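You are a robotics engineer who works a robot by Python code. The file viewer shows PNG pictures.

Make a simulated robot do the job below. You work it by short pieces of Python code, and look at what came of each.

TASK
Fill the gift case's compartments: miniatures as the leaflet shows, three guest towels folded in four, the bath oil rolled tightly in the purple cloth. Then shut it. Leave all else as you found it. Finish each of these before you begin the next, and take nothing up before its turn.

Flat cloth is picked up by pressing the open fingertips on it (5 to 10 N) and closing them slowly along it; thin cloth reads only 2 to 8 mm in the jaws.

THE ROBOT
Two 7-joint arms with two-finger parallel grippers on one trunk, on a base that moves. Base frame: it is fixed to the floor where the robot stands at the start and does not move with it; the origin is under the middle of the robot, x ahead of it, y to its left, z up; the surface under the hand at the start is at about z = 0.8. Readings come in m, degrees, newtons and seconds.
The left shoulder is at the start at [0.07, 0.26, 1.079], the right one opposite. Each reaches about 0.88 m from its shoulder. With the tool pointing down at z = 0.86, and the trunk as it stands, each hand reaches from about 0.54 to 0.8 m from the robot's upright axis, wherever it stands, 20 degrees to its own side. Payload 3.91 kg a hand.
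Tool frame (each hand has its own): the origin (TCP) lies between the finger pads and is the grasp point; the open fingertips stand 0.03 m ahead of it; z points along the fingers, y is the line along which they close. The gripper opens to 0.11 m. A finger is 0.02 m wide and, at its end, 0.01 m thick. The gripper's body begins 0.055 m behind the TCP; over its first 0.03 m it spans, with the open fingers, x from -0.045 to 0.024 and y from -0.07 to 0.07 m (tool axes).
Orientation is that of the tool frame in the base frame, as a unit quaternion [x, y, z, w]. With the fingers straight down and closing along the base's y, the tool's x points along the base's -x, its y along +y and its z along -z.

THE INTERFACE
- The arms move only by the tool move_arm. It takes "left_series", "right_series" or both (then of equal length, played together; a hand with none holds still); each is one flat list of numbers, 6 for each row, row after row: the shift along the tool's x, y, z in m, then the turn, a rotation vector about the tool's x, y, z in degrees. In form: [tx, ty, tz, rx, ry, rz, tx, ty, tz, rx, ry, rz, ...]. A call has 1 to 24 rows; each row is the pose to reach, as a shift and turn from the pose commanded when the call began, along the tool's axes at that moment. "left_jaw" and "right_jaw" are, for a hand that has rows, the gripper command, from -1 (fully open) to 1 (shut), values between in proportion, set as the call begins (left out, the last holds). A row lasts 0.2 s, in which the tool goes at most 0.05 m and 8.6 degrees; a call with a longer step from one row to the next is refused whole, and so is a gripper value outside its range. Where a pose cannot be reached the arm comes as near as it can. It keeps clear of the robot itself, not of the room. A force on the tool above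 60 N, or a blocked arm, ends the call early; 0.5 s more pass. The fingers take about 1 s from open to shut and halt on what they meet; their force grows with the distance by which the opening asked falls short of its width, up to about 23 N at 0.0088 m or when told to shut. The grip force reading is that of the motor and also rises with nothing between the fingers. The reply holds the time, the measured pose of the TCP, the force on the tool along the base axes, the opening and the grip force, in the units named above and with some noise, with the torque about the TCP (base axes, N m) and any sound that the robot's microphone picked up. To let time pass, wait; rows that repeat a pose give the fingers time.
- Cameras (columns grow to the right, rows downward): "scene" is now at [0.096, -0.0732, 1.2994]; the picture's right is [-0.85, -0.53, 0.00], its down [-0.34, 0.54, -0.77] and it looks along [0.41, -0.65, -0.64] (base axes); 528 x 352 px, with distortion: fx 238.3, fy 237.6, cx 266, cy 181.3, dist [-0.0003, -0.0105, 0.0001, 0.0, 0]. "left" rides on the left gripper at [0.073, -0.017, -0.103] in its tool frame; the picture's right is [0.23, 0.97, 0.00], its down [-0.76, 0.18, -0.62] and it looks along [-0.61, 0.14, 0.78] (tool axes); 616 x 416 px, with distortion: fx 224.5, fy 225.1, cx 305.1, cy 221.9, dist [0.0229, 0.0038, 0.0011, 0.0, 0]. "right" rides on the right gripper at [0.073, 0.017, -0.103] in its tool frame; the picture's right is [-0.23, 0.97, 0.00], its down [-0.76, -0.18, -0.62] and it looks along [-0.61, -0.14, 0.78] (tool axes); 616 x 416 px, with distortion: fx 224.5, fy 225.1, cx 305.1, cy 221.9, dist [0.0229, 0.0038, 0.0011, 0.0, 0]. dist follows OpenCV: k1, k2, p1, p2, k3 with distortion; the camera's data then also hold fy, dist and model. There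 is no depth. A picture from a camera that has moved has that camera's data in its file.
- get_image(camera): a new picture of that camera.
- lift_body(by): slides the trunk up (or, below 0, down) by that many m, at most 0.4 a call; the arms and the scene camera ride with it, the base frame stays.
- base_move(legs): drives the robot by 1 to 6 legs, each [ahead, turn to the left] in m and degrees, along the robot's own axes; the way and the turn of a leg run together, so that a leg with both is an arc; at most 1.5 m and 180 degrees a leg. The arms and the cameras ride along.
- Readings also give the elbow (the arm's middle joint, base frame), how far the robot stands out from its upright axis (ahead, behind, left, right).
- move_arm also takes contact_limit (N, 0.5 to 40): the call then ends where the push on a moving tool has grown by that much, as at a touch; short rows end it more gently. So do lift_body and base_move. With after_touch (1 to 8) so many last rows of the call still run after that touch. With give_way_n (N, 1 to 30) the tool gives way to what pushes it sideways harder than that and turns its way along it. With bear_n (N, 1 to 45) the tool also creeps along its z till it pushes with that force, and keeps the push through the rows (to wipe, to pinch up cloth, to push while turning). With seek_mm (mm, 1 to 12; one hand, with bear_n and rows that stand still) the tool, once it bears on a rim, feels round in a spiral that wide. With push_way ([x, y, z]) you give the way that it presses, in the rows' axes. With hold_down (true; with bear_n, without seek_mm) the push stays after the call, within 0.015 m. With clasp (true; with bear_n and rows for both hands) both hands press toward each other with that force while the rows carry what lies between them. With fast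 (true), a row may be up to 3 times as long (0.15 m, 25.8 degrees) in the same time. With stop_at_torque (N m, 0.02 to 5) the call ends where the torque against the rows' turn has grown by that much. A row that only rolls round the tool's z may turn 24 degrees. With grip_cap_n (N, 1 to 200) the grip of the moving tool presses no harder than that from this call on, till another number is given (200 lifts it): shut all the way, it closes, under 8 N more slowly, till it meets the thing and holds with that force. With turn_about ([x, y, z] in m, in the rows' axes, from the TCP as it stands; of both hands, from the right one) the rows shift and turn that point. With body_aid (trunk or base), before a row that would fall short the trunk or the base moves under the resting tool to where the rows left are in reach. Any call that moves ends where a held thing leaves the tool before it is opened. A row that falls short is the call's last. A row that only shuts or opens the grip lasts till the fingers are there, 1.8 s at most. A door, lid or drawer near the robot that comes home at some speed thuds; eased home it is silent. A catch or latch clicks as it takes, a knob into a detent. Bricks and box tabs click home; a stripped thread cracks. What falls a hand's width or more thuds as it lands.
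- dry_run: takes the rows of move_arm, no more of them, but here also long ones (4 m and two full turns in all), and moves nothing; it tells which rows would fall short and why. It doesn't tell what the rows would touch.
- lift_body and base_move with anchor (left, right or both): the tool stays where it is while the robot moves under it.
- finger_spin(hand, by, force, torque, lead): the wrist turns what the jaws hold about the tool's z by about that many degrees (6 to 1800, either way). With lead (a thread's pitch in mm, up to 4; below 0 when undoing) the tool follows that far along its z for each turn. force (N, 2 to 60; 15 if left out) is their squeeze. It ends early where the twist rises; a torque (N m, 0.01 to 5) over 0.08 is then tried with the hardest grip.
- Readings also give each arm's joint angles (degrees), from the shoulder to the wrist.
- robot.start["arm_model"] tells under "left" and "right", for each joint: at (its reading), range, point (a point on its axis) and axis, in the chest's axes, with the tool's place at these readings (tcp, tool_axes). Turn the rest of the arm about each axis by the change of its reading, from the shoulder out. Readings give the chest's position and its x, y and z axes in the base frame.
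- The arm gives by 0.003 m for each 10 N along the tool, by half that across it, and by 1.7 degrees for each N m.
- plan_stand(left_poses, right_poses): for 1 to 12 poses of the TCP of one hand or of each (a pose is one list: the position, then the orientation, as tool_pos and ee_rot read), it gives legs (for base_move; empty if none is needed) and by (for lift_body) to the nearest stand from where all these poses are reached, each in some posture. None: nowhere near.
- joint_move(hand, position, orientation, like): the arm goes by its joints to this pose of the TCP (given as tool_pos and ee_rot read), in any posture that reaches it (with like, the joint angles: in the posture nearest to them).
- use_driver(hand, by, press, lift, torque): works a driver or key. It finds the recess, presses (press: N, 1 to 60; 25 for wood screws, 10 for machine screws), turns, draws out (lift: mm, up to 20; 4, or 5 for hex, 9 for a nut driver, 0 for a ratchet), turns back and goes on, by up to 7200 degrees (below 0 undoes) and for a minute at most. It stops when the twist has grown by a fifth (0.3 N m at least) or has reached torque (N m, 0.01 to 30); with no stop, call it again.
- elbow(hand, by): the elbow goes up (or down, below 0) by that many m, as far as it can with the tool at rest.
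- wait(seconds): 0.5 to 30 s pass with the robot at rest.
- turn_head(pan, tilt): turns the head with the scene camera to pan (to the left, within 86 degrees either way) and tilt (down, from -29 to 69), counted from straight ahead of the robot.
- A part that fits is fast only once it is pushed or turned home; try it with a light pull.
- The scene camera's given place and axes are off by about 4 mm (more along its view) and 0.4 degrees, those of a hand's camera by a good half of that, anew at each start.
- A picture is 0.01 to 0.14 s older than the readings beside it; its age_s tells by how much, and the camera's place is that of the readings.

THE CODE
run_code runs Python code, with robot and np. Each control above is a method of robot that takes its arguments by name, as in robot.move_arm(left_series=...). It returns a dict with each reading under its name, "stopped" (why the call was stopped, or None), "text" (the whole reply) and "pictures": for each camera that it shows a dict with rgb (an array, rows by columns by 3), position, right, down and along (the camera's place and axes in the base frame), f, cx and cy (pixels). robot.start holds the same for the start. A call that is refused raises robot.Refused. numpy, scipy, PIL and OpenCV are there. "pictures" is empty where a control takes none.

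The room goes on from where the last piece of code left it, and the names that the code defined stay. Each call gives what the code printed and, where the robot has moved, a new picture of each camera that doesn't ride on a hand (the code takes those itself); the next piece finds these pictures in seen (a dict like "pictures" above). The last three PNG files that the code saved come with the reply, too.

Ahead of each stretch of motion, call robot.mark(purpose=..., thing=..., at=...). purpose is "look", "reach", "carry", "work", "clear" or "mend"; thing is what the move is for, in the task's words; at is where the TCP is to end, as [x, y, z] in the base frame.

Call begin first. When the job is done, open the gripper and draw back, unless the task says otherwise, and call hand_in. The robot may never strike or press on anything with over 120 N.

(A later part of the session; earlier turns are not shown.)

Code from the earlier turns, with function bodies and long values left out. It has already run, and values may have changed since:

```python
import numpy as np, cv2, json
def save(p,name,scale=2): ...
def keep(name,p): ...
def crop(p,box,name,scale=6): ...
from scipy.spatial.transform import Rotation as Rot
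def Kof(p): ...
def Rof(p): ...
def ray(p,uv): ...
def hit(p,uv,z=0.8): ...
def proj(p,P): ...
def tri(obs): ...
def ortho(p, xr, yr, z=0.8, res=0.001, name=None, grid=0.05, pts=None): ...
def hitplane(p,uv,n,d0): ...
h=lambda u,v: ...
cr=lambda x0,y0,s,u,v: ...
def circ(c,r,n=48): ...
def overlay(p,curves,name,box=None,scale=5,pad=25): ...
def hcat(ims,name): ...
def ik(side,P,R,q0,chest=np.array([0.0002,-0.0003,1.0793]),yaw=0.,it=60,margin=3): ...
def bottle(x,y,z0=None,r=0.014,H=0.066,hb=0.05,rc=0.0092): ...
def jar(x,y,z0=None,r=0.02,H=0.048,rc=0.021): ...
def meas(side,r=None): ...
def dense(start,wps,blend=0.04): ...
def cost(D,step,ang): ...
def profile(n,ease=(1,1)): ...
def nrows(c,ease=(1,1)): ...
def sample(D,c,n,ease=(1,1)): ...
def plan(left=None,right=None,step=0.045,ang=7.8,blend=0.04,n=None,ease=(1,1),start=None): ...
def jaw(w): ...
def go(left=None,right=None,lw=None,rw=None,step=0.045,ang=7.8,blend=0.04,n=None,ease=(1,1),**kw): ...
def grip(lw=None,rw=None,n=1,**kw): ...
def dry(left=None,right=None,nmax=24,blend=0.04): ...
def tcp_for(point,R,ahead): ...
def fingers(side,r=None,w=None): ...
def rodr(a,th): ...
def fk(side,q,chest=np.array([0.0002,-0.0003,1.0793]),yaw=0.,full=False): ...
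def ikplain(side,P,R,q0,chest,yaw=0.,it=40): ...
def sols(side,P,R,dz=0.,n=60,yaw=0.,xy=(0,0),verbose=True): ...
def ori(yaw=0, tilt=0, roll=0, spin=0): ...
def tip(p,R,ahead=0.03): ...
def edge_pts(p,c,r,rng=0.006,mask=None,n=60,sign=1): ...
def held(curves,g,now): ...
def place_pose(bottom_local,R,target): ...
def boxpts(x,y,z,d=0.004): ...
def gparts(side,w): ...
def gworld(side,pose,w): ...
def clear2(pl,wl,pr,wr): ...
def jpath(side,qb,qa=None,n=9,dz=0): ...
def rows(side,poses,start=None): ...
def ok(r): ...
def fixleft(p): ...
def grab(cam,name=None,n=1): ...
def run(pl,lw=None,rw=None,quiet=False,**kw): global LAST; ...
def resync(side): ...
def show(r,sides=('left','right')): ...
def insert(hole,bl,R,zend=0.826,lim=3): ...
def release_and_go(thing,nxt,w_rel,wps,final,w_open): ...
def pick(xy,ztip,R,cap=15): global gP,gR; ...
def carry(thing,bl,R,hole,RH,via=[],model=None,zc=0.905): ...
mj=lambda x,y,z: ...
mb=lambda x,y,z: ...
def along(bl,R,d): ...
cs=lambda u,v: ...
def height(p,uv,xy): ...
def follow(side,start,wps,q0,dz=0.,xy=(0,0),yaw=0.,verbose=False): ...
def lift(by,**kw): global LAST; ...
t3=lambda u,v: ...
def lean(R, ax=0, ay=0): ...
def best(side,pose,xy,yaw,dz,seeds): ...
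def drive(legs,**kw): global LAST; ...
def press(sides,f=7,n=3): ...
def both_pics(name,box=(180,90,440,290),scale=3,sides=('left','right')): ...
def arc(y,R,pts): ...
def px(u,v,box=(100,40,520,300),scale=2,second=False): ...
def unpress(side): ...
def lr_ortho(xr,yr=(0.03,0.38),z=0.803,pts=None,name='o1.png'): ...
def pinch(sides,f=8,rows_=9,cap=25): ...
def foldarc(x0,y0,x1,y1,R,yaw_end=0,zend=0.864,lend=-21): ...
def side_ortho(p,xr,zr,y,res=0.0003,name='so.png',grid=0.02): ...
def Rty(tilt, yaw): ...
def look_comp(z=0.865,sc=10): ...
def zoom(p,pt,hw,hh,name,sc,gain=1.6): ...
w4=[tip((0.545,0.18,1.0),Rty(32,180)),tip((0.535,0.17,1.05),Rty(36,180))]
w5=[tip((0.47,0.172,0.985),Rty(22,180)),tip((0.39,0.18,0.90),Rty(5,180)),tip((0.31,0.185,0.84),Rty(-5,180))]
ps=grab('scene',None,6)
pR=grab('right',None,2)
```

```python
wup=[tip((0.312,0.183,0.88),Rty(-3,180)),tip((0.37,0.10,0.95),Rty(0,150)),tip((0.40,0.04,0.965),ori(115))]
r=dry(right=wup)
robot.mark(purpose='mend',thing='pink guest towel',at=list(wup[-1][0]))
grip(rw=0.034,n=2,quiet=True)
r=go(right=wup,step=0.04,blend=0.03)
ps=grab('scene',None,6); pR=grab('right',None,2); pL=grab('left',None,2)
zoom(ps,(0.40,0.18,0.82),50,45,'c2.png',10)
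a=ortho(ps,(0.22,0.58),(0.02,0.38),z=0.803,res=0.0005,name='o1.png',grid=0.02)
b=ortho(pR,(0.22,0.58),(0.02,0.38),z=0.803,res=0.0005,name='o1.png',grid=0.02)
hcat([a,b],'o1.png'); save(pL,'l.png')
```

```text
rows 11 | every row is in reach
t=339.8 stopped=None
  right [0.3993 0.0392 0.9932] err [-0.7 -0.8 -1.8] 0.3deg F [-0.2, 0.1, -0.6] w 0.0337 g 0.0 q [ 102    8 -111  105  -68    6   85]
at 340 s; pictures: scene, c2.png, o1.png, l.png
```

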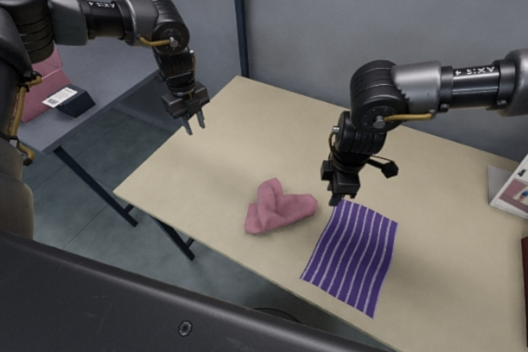

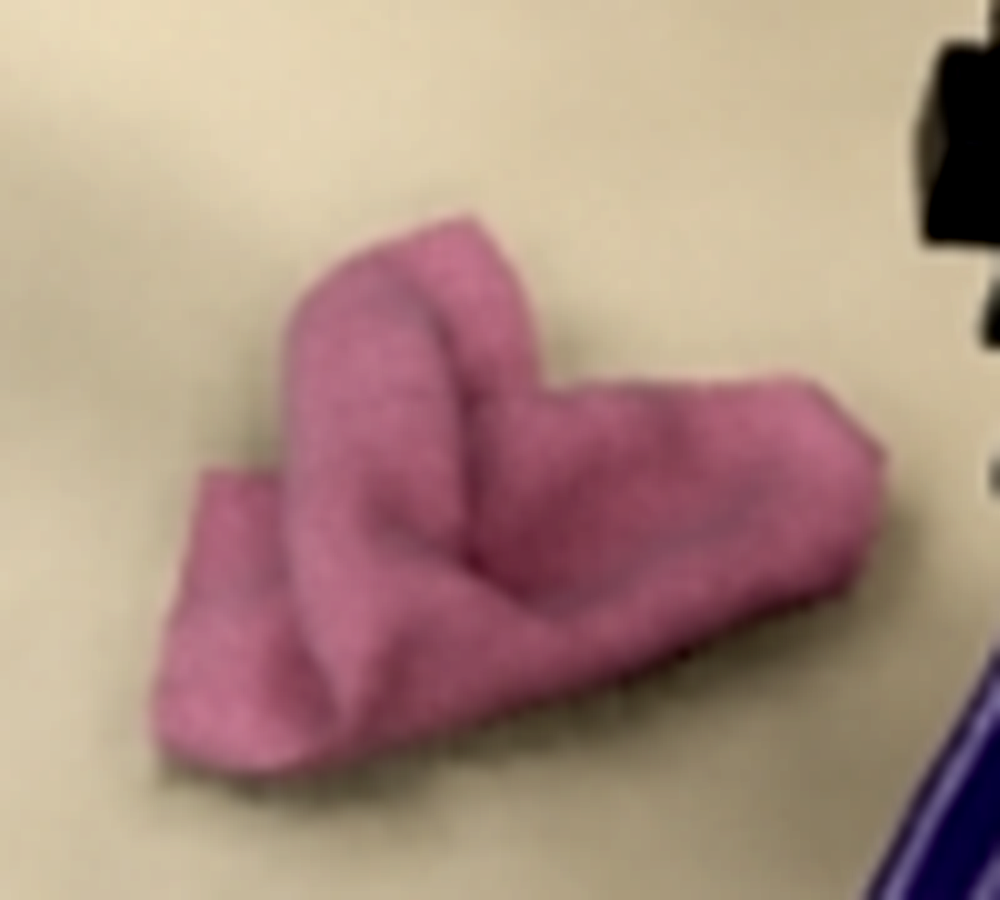

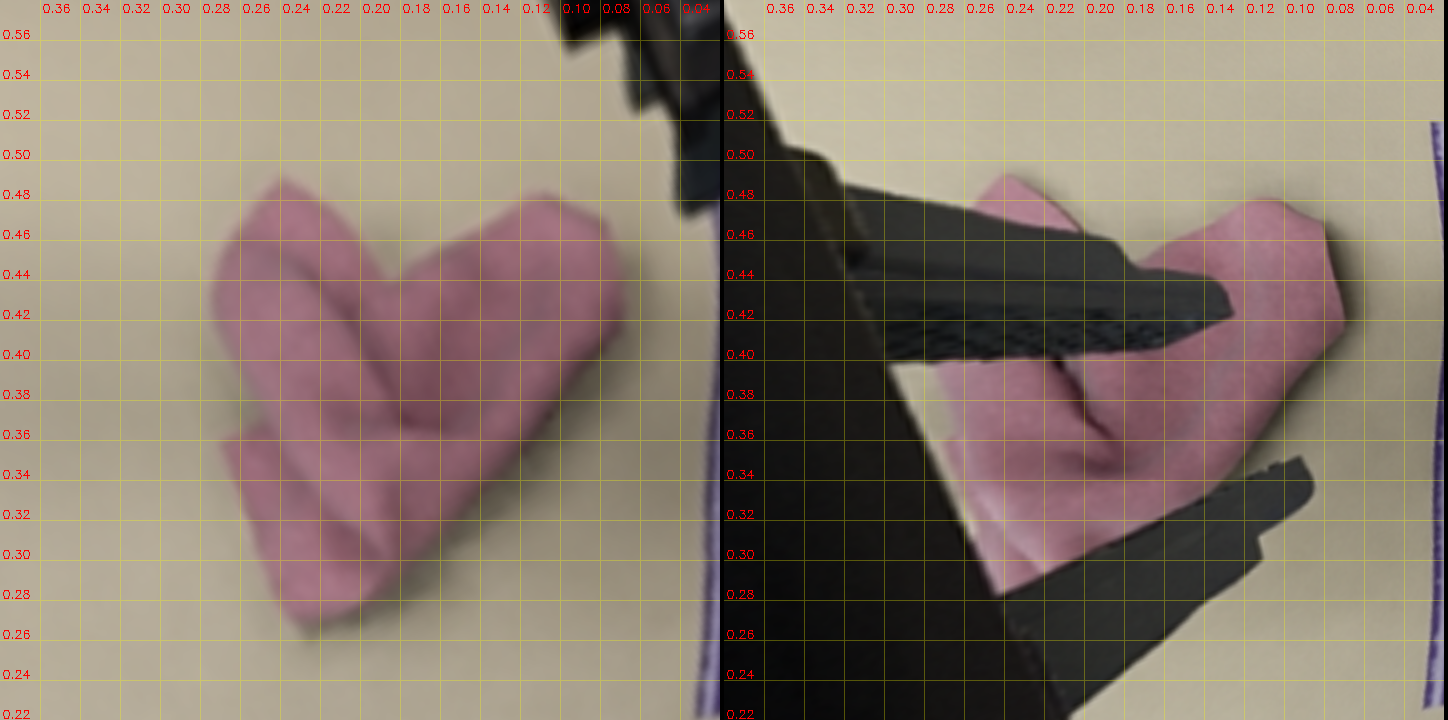

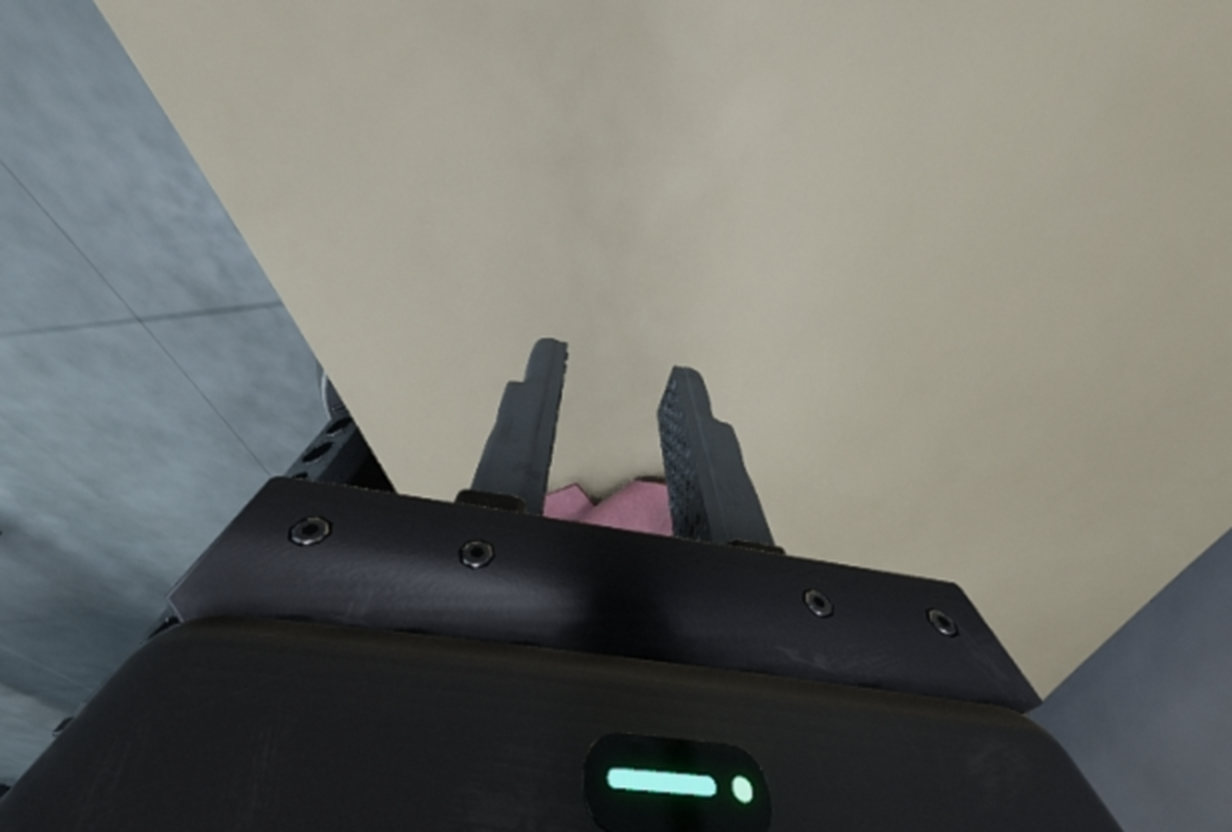

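```python
wl=[tip((0.45,0.33,0.92),ori(-95)),tip((0.46,0.262,0.875),ori(-90))]
wr=[tip((0.445,0.07,0.875),ori(90))]
r=dry(left=wl,right=wr)
robot.mark(purpose='mend',thing='pink guest towel',at=list(wl[-1][0]))
r=go(left=wl,right=wr,step=0.04,blend=0.03)
pL_,pR_=lr_ortho((0.30,0.54),yr=(0.02,0.34),z=0.806)
both_pics('b.png',box=(100,20,520,300),scale=2)
```

```text
rows 7 | every row is in reach
t=341.9 stopped=None
  left [0.4602 0.2614 0.9048] err [ 0.2 -0.6 -0.2] 0.3deg F [-0.9, -0.3, 0.2] w 0.0337 g 0.0 q [  90   12 -116   76  -65    6   52]
  right [0.4447 0.0689 0.9037] err [-0.3 -1.1 -1.3] 0.2deg F [-0.1, 0.0, -0.7] w 0.0337 g 0.0 q [  90    2 -114   84  -66    2   95]
at 342 s; pictures: scene, o1.png, b.png
```

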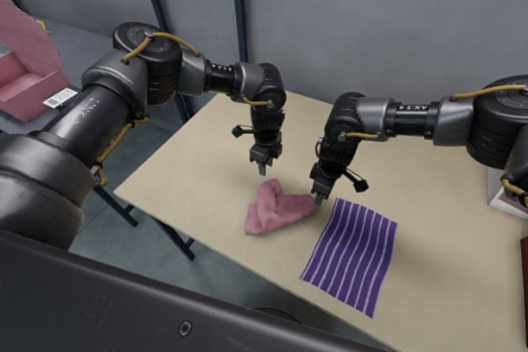

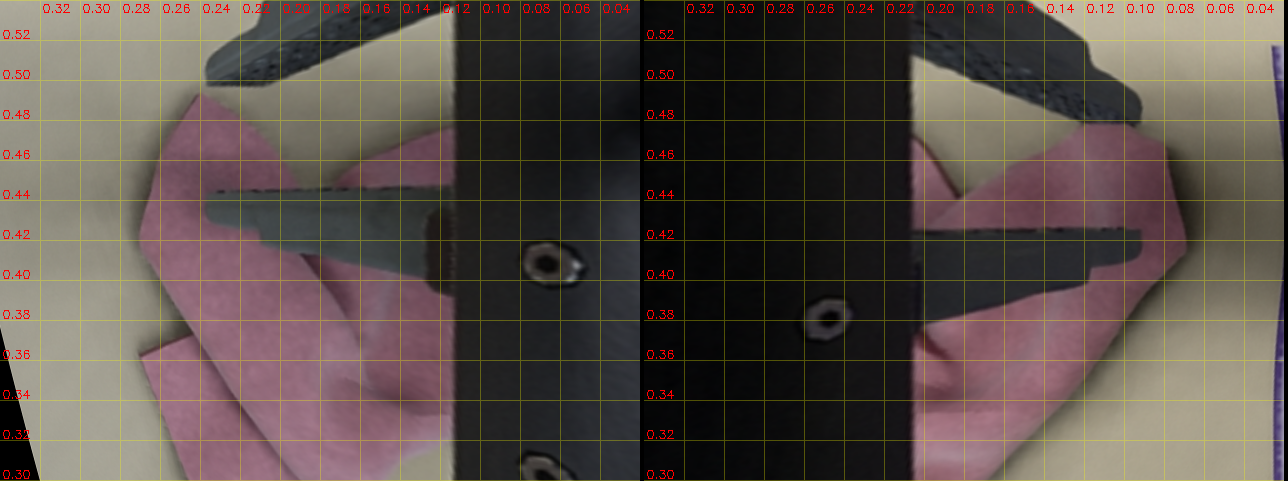

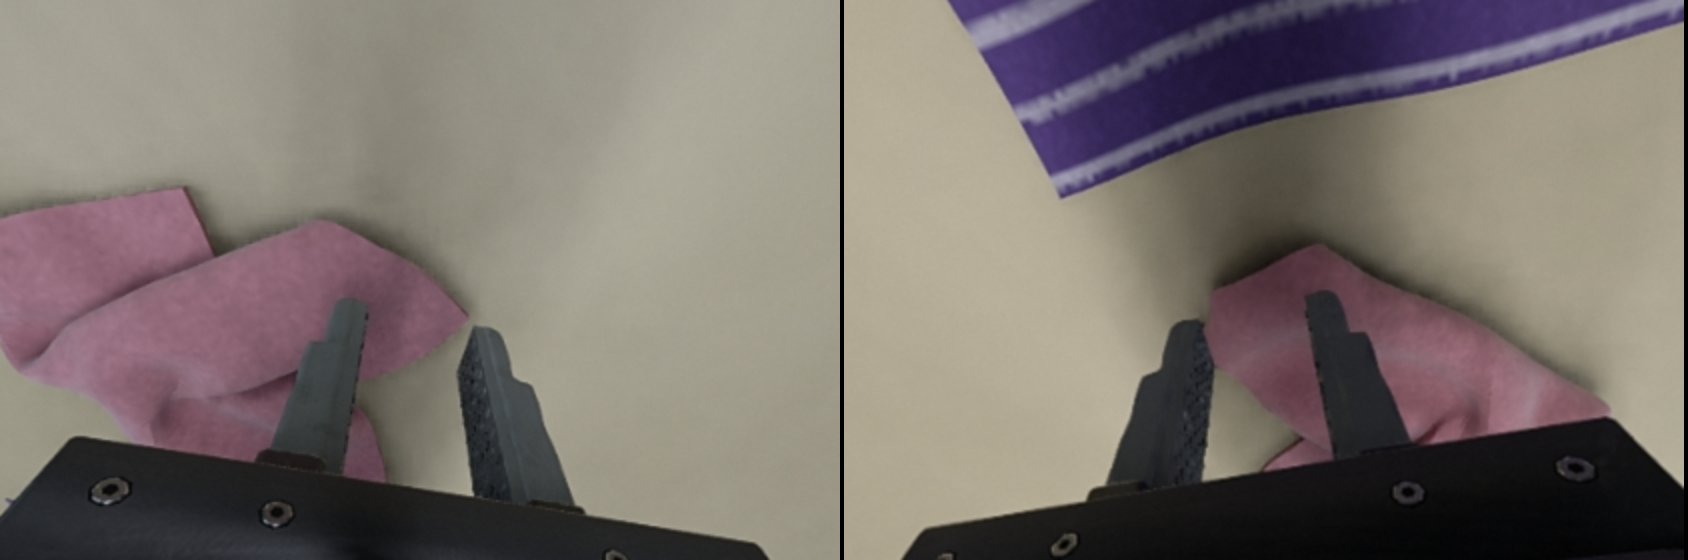

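```python
Rc_=ori(191); c2=np.array([0.460,0.2348])
wl=[tip((c2[0],c2[1]+0.004,0.845),ori(205)),tip((c2[0],c2[1],0.825),Rc_),tip((c2[0],c2[1],0.808),Rc_)]
r=dry(left=wl,blend=0.01)
if ok(r):
    robot.mark(purpose='mend',thing='pink guest towel',at=list(wl[-1][0]))
    r=go(left=wl,lw=0.03,step=0.02,blend=0.01)
    pL=grab('left',None,2); crop(pL,(180,90,440,290),'c1.png',3)
    r=pinch(('left',),f=8,cap=25); print(r['text'])
    pL=grab('left',None,2); crop(pL,(180,90,440,290),'c.png',3)
```

```text
rows 12 | every row is in reach
t=344.9 stopped=None
  left [0.4602 0.2347 0.8375] err [ 0.2 -0.1 -0.5] 0.3deg F [-0.8, 0.0, -0.1] w 0.0297 g 0.0 q [  87    5 -127   71  -53    8  -22]
t=345.9 stopped=None
  left [0.4604 0.2347 0.8334] err [0. 0. 0.] 0.4deg F [-1.3, 0.8, 9.7] w 0.0297 g 0.1 q [  86    5 -128   70  -53    8  -23]
t=349.0 stopped=None
  left [0.4607 0.2343 0.8334] err [0. 0. 0.] 0.3deg F [-1.2, 0.5, 7.6] w 0.0043 g 22.9 q [  86    4 -128   70  -53    9  -23]
time: 349.0
left_tool_pos: [0.4607, 0.2343, 0.8334]
left_ee_rot: [0.995, 0.097, 0.001, -0.002]
left_contact_force: [-1.2, 0.5, 7.6]
left_mean force: [-1.25, 0.29, 7.51]
left_moment: [0.02, -0.01, -0.02]
left_gripper_width: 0.0043
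left_grasp_force: 22.9
left_joint angles: [86.1, 4.4, -127.6, 69.6, -53.0, 8.6, -22.7]
left_elbow: [0.306, 0.352, 1.234]
right_tool_pos: [0.4443, 0.0686, 0.9039]
right_ee_rot: [-0.707, 0.707, 0.0, 0.001]
right_contact_force: [0.1, 0.0, -0.4]
right_mean force: [0.2, -0.01, -0.48]
right_moment: [0.01, 0.03, 0.0]
right_gripper_width: 0.0337
right_grasp_force: 0.1
right_joint angles: [89.8, 2.4, -114.1, 83.6, -65.9, 2.3, 95.1]
right_elbow: [0.425, -0.146, 1.264]
left joints allow a turn about the tool's z of: [160.0, -220.0]
trunk travel left (down, up): [-0.787, 0.153]
robot x, y, heading: [-0.0717, -0.0115, 13.4]
stands out: [0.67, 0.28, 0.34, 0.33]
chest position: [-0.0696, -0.008, 1.278]
chest axes: [[0.9735, 0.2286, 0.0006], [-0.2286, 0.9735, 0.0], [-0.0006, -0.0002, 1.0]]
head pan, tilt: [14.9, 55.0]
at 349 s; pictures: scene, c1.png, c.png
```

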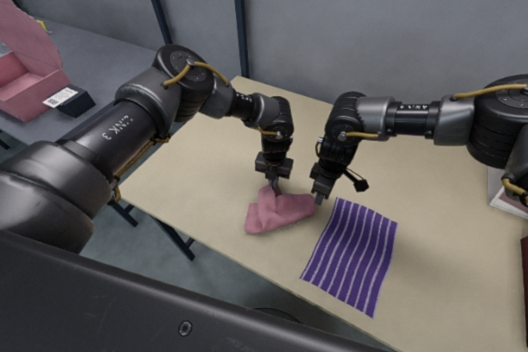

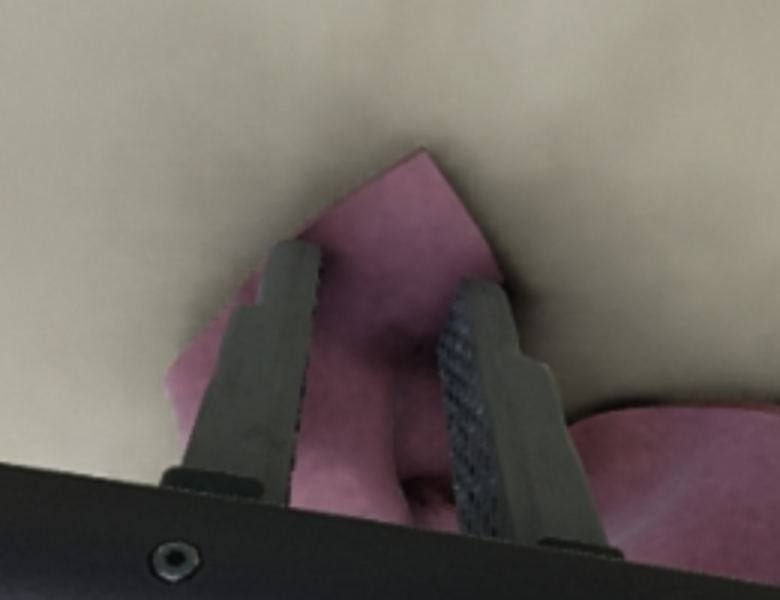

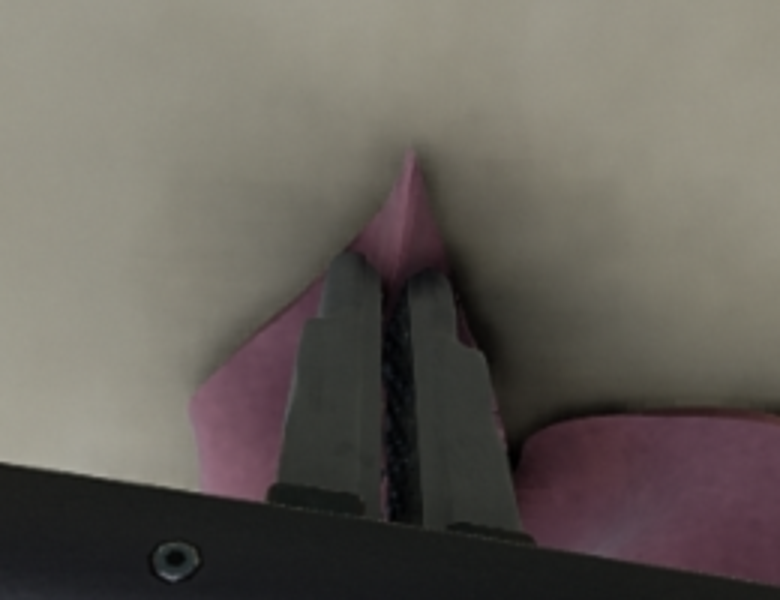

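```python
def Rly(tilt,yaw): return Rot.from_euler('z',yaw-180,degrees=True).as_matrix()@lean(ori(180),tilt)
wl=[tip((0.455,0.245,0.93),Rly(12,192)),tip((0.45,0.265,1.03),Rly(30,195)),tip((0.45,0.275,1.10),Rly(42,195))]
r=dry(left=wl,blend=0.03)
if ok(r):
    robot.mark(purpose='mend',thing='pink guest towel',at=list(wl[-1][0]))
    r=go(left=wl,step=0.03,ang=6,blend=0.03)
    ps=grab('scene',None,6); pR=grab('right',None,2); pL=grab('left',None,2)
    zoom(ps,(0.44,0.26,0.92),50,50,'c2.png',9)
    crop(pR,(100,20,540,320),'c.png',2); crop(pL,(100,20,540,320),'c1.png',2)
```

```text
rows 9 | every row is in reach
t=351.9 stopped=None
  left [0.4298 0.2703 1.1215] err [-0.8  0.5 -0.8] 0.2deg F [-0.3, -0.1, 0.4] w 0.004 g 22.5 q [ 120   17 -120  126  -70  -28   18]
at 355 s; pictures: scene, c2.png, c.png, c1.png
```

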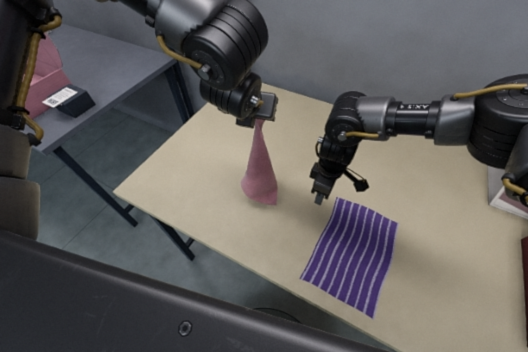

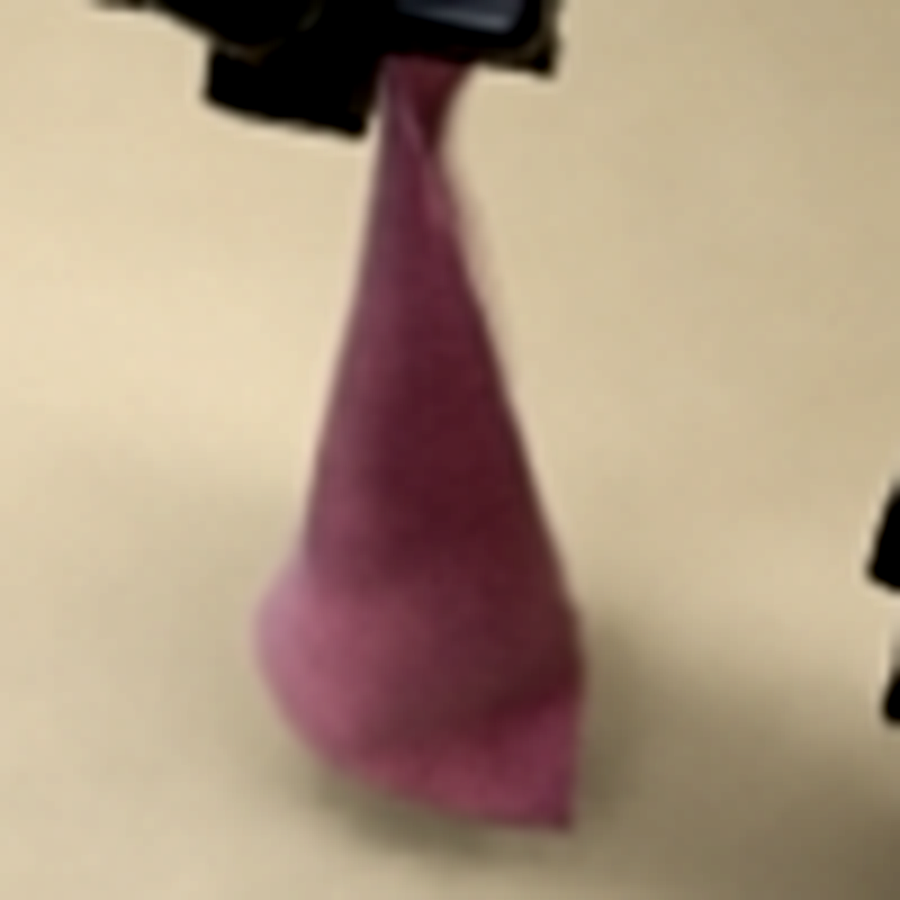

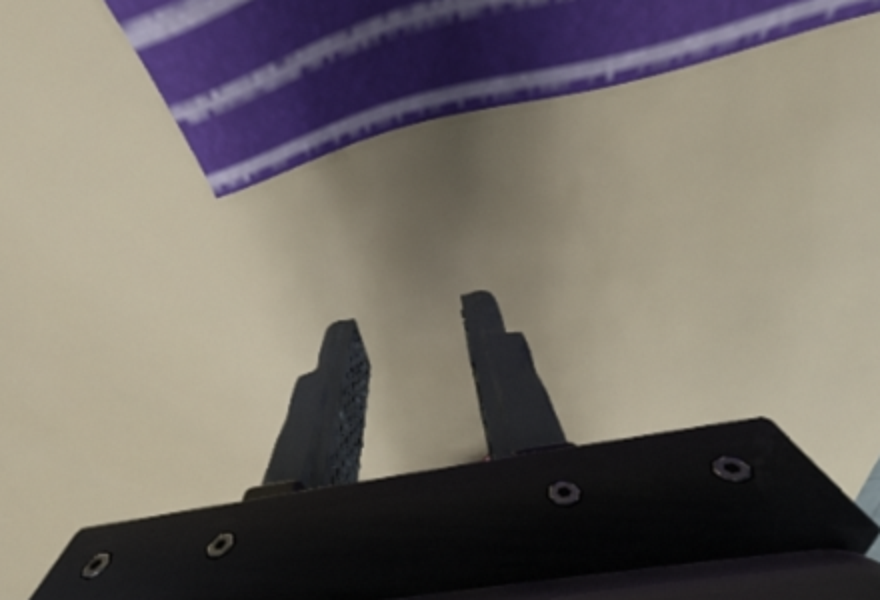

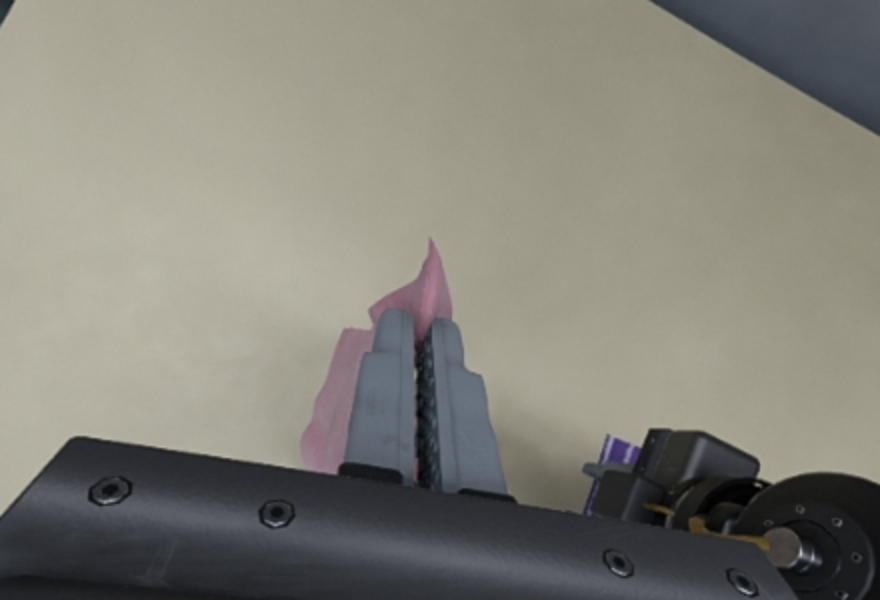

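```python
print(hit(ps,cr(*zoom(ps,(0.44,0.26,0.92),50,50,'c2.png',9),570,825),0.803))
for P_,t_,y_ in [((0.42,0.27,1.12),42,105),((0.42,0.27,1.12),60,105),((0.42,0.27,1.12),75,105),((0.45,0.25,1.12),60,120),((0.45,0.25,1.13),80,110)]:
    print(P_,t_,y_); r=dry(left=[tip(P_,Rly(t_,y_))])
```

```text
[0.3947 0.1898 0.803 ]
(0.42, 0.27, 1.12) 42 105
rows 13 | every row is in reach
(0.42, 0.27, 1.12) 60 105
rows 14 | every row is in reach
(0.42, 0.27, 1.12) 75 105
rows 14 | every row is in reach
(0.45, 0.25, 1.12) 60 120
rows 12 | every row is in reach
(0.45, 0.25, 1.13) 80 110
rows 14 | every row is in reach
at 355 s; pictures: scene, c2.png
```

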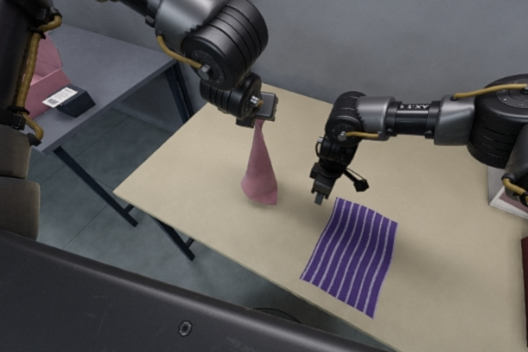

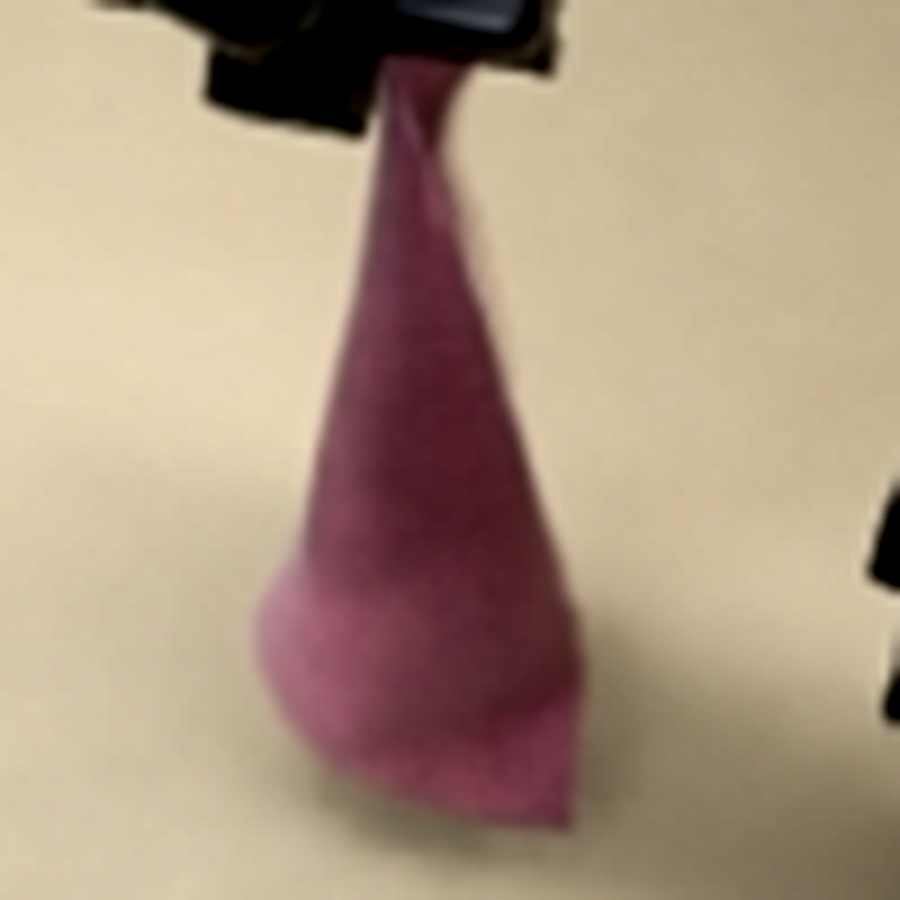

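```python
wl=[tip((0.44,0.285,1.14),Rly(55,105))]
wr=[tip((0.43,0.11,0.93),lean(ori(90),0,50))]
r=dry(left=wl,right=wr)
if ok(r):
    robot.mark(purpose='mend',thing='pink guest towel',at=list(wl[-1][0]))
    r=go(left=wl,right=wr,step=0.03,ang=7)
    ps=grab('scene',None,6); pR=grab('right',None,2); pL=grab('left',None,2)
    zz=zoom(ps,(0.44,0.28,0.94),50,50,'c2.png',9)
    save(pR,'r.png'); crop(pL,(100,20,540,320),'c1.png',2)
```

```text
rows 13 | every row is in reach
t=357.8 stopped=None
  left [0.4333 0.31   1.1557] err [-0.3  1.3 -1.5] 0.3deg F [-0.7, -0.2, 0.1] w 0.0036 g 22.8 q [ 107   50 -111   98  -28   39 -108]
  right [0.4303 0.0855 0.9476] err [ 0.3 -1.5 -1.7] 0.4deg F [0.3, 0.3, -0.7] w 0.0337 g 0.1 q [  76   32 -103  106  -23   -8   75]
at 360 s; pictures: scene, c2.png, r.png, c1.png
```

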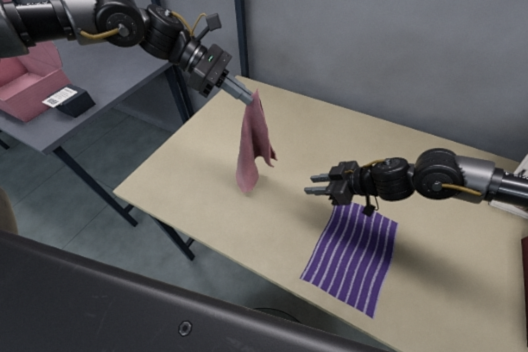

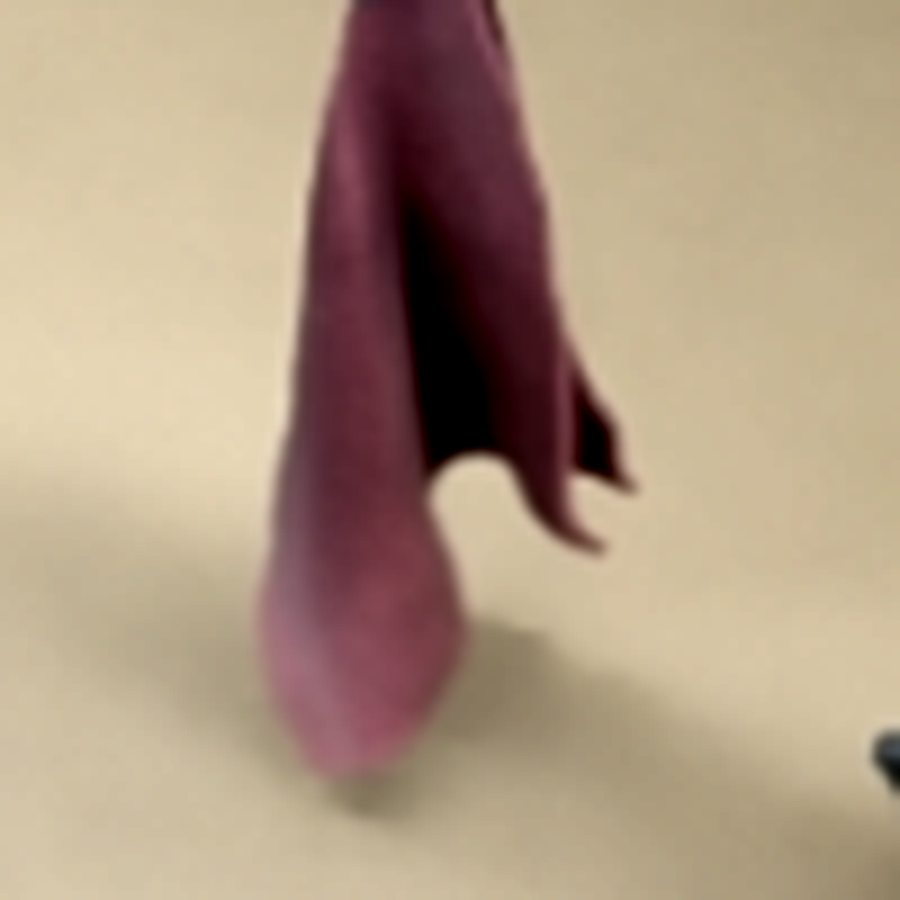

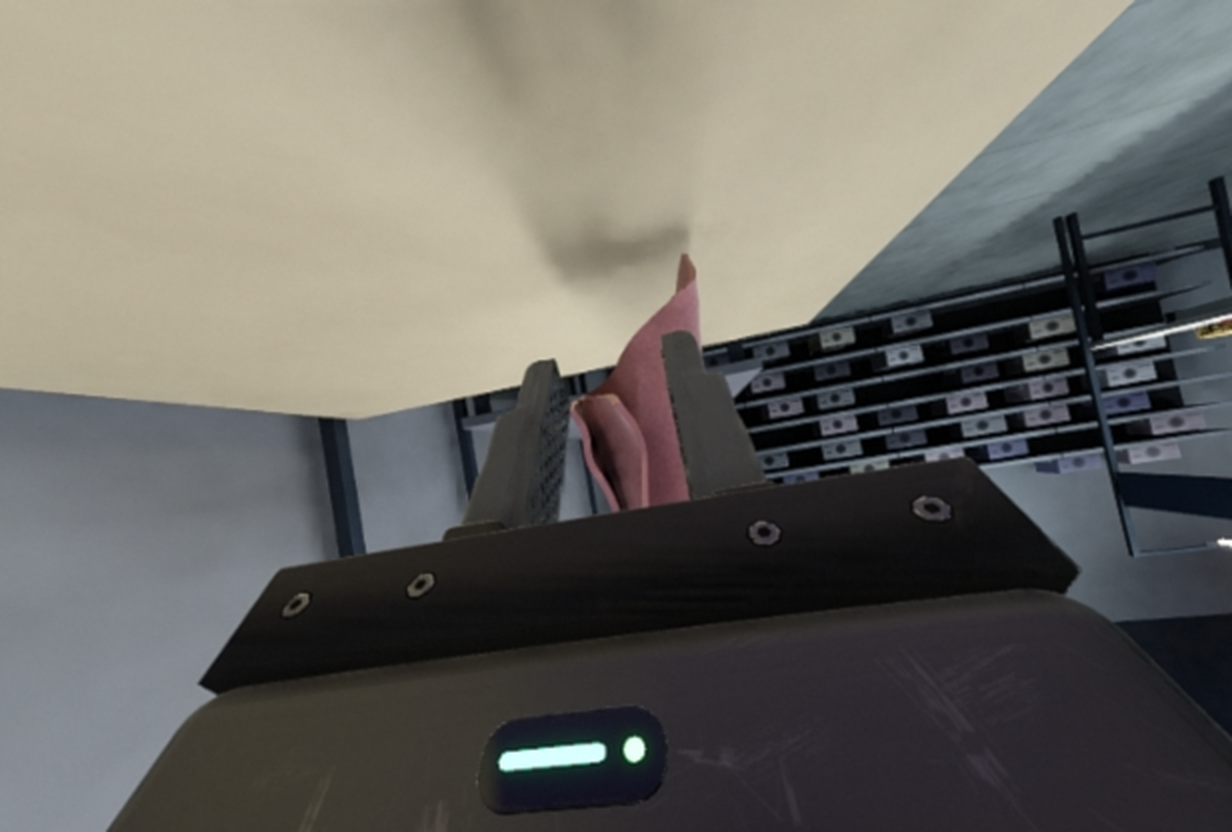

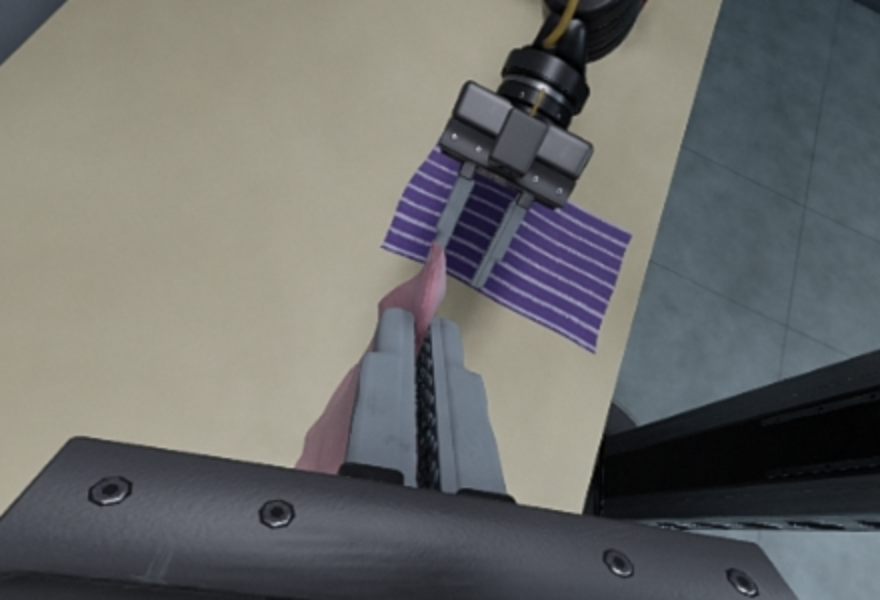

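```python
pR=grab('right','r_hang',4); ps=grab('scene','s_hang',6)
crop(pR,(265,170,355,265),'c.png',10)
zz=zoom(ps,(0.45,0.26,0.92),22,22,'c2.png',20,gain=1.2); print(zz)
```

```text
(242, 139, 20)
at 360 s; pictures: c.png, c2.png
```

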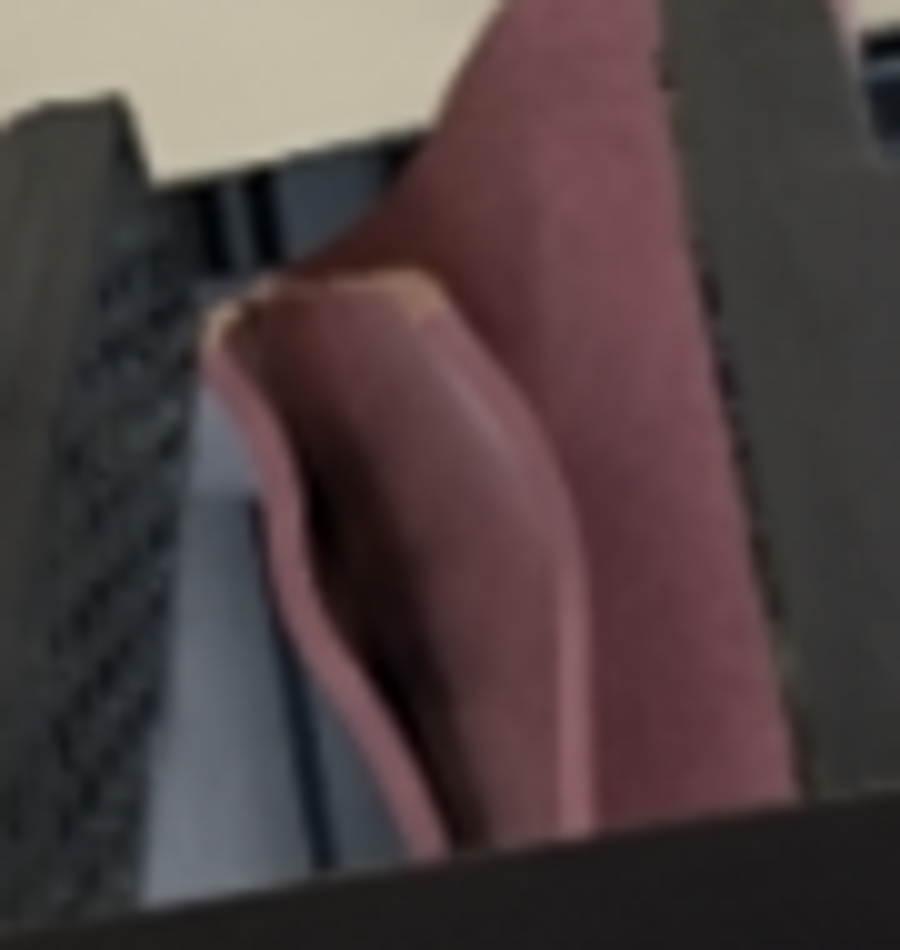

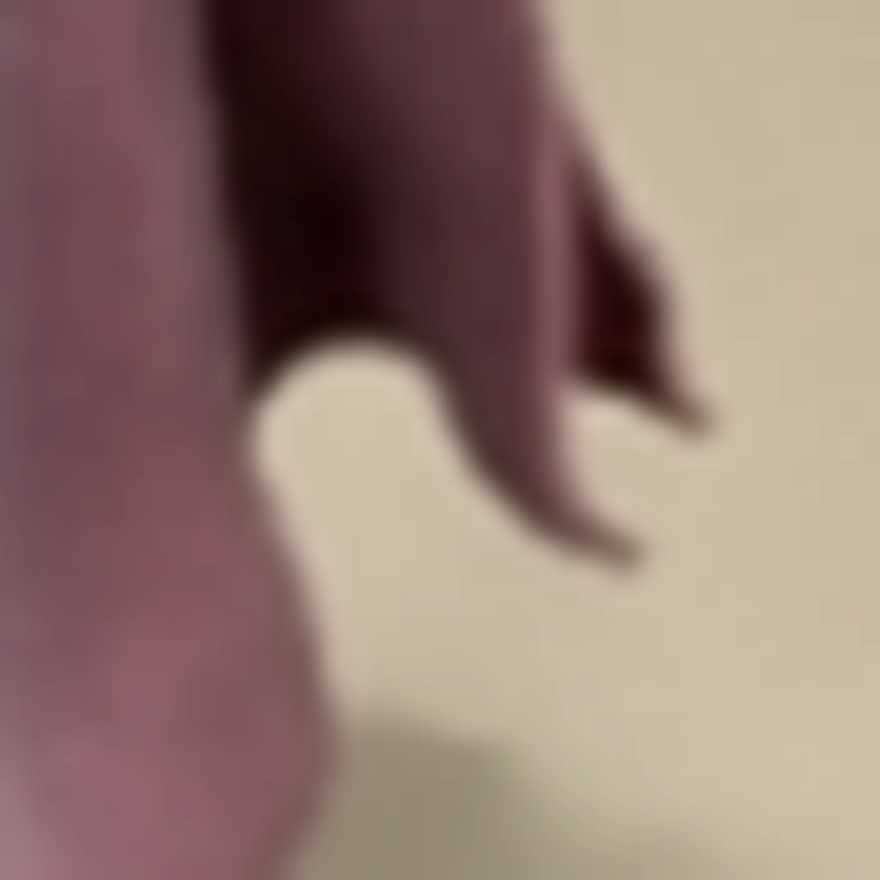

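```python
R_=lambda u,v:cr(265,170,10,u,v); S_=lambda u,v:cr(242,139,20,u,v)
print('near tip',tri([(pR,R_(428,308)),(ps,S_(640,562))]))
print('far tip',tri([(pR,R_(212,338)),(ps,S_(712,428))]))
def edge3(ra,sb):
    out=[]
    sb=np.array(sb,float); t=np.linspace(0,len(sb)-1,200); S=np.c_[np.interp(t,range(len(sb)),sb[:,0]),np.interp(t,range(len(sb)),sb[:,1])]
    for a in ra:
        bestv=None
        for s_ in S:
            X=tri([(pR,R_(*a)),(ps,S_(*s_))]); X=X[0] if isinstance(X,tuple) else X
            e=np.linalg.norm(proj(pR,np.array([X]))[0]-np.array(R_(*a)))
            if bestv is None or e<bestv[0]: bestv=(e,X)
        print(a,np.round(bestv[1],4),round(bestv[0],2))
print('near edge'); edge3([(428,308),(500,410),(565,530),(575,680),(575,830)],[(640,562),(580,510),(555,420),(555,280),(555,120),(530,0)])
print('far edge'); edge3([(212,338),(270,450),(290,590),(370,720),(430,850)],[(712,428),(672,380),(665,280),(610,200),(570,100),(530,0)])
```

```text
near tip (array([0.444 , 0.2267, 0.922 ]), [0.0006, 0.0006])
far tip (array([0.4721, 0.2293, 0.9206]), [0.0003, 0.0003])
near edge
(428, 308) [0.445  0.231  0.9217] 0.0
(500, 410) [0.4389 0.2348 0.9353] 0.0
(565, 530) [0.4335 0.2342 0.9512] 0.04
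(575, 680) [0.4358 0.2375 0.9695] 0.05
(575, 830) [0.4392 0.2395 0.9879] 0.09
far edge
(212, 338) [0.4721 0.2293 0.9206] 0.27
(270, 450) [0.4681 0.2344 0.9349] 0.04
(290, 590) [0.469  0.2365 0.9524] 0.05
(370, 720) [0.4626 0.2402 0.9703] 0.0
(430, 850) [0.4586 0.2447 0.9881] 0.03
at 360 s; pictures: none, as the robot has not moved
```

```python
Rg=Rot.from_euler('z',-20,degrees=True).as_matrix()@lean(ori(90),0,75)
a_=Rg[:,2]; G=np.array([0.435,0.258,0.941])
print(a_,Rg[:,1])
wr=[tip(G-a_*0.09,Rg),tip(G-a_*0.04,Rg)]
r=dry(right=wr+[tip(G,Rg)],blend=0.01)
if ok(r):
    robot.mark(purpose='mend',thing='pink guest towel',at=list(tip(G,Rg)[0]))
    r=go(right=wr,rw=0.03,step=0.03,blend=0.02)
    pR=grab('right',None,3); ps=grab('scene',None,4)
    crop(pR,(220,120,400,280),'c.png',5)
    zz=zoom(ps,(0.44,0.23,0.93),30,25,'c2.png',16,gain=1.2)
    P,R=meas('right')
    for dy in (-0.015,0.015):
        print('finger inner tip',dy,(proj(pR,np.array([P+R[:,2]*0.03+R[:,1]*dy,P+R[:,2]*0.05+R[:,1]*dy,P+R[:,2]*0.07+R[:,1]*dy]))-[220,120])*5)
```

```text
[ 0.3304  0.9077 -0.2588] [-0.9397  0.342   0.    ]
rows 8 | every row is in reach
t=362.0 stopped=None
  right [0.4118 0.1938 0.958 ] err [-0.1 -0.7 -1.1] 0.3deg F [0.4, -0.2, -0.9] w 0.0297 g 0.0 q [ 54  21 -96 103  13 -27  55]
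finger inner tip -0.015 [[316.3711 353.2848]
 [326.2936 284.9329]
 [334.528  228.0942]]
finger inner tip 0.015 [[532.8857 308.3218]
 [522.5884 242.4363]
 [514.0809 187.8963]]
at 363 s; pictures: scene, c.png, c2.png
```

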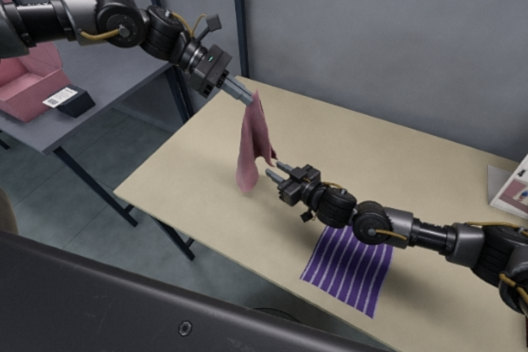

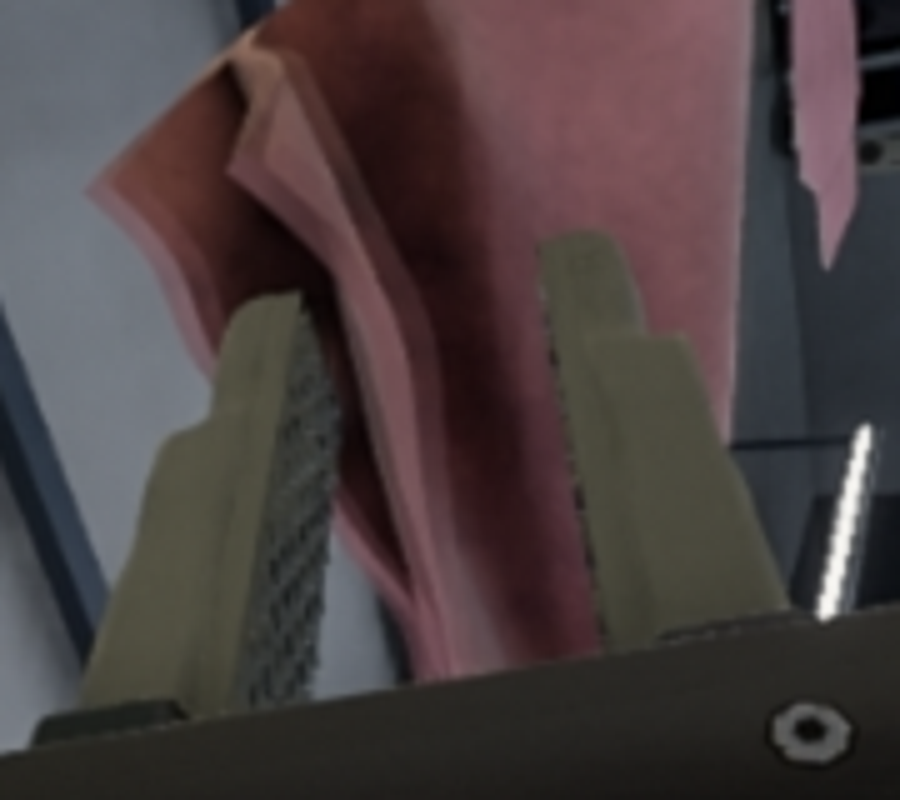

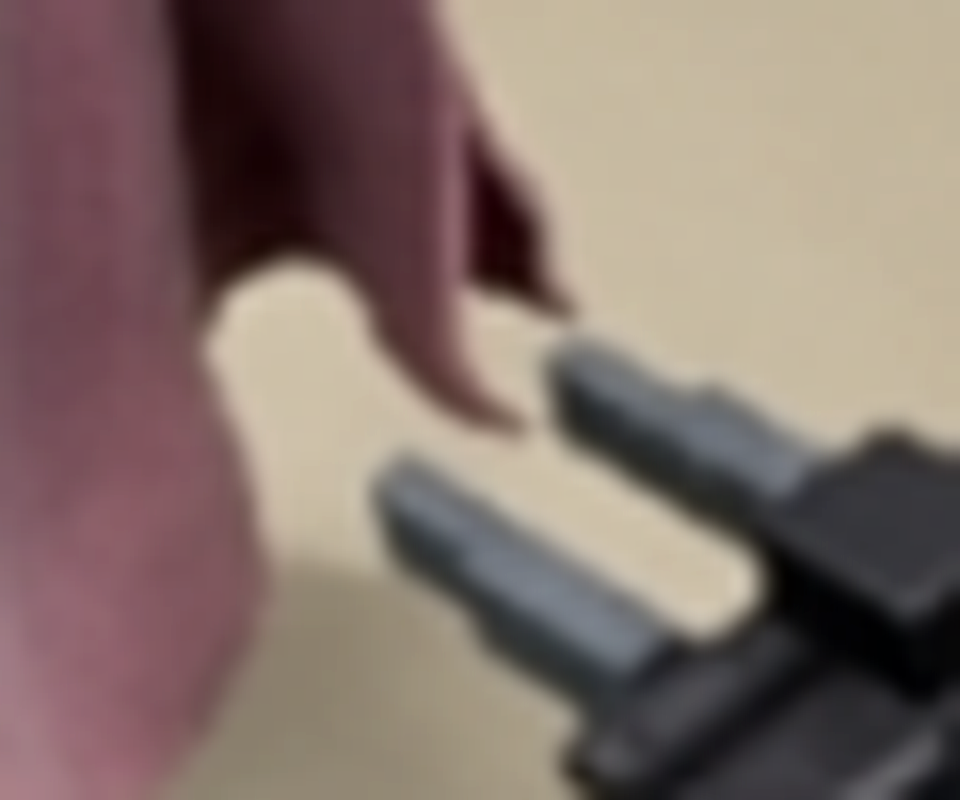

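```python
G2=G-Rg[:,1]*0.003
r=go(right=[tip(G2-a_*0.03,Rg),tip(G2,Rg)],step=0.015,blend=0.005)
pR=grab('right',None,2); crop(pR,(220,120,400,280),'c1.png',4)
r=grip(rw=0,n=2,grip_cap_n=200)
pR=grab('right',None,3); ps=grab('scene',None,4)
crop(pR,(220,120,400,280),'c.png',4)
zz=zoom(ps,(0.44,0.23,0.93),30,25,'c2.png',12,gain=1.2)
```

```text
t=364.2 stopped=None
  right [0.4279 0.2291 0.9479] err [-0.  -0.6 -0.9] 0.3deg F [0.3, -0.1, -1.0] w 0.0297 g 0.0 q [ 55  16 -96  95  12 -25  58]
t=365.5 stopped=None
  right [0.428  0.2292 0.9475] err [ 0.1 -0.5 -1.3] 0.2deg F [0.4, -0.3, -0.8] w 0.0033 g 23.1 q [ 55  16 -96  95  12 -25  58]
at 366 s; pictures: scene, c1.png, c.png, c2.png
```

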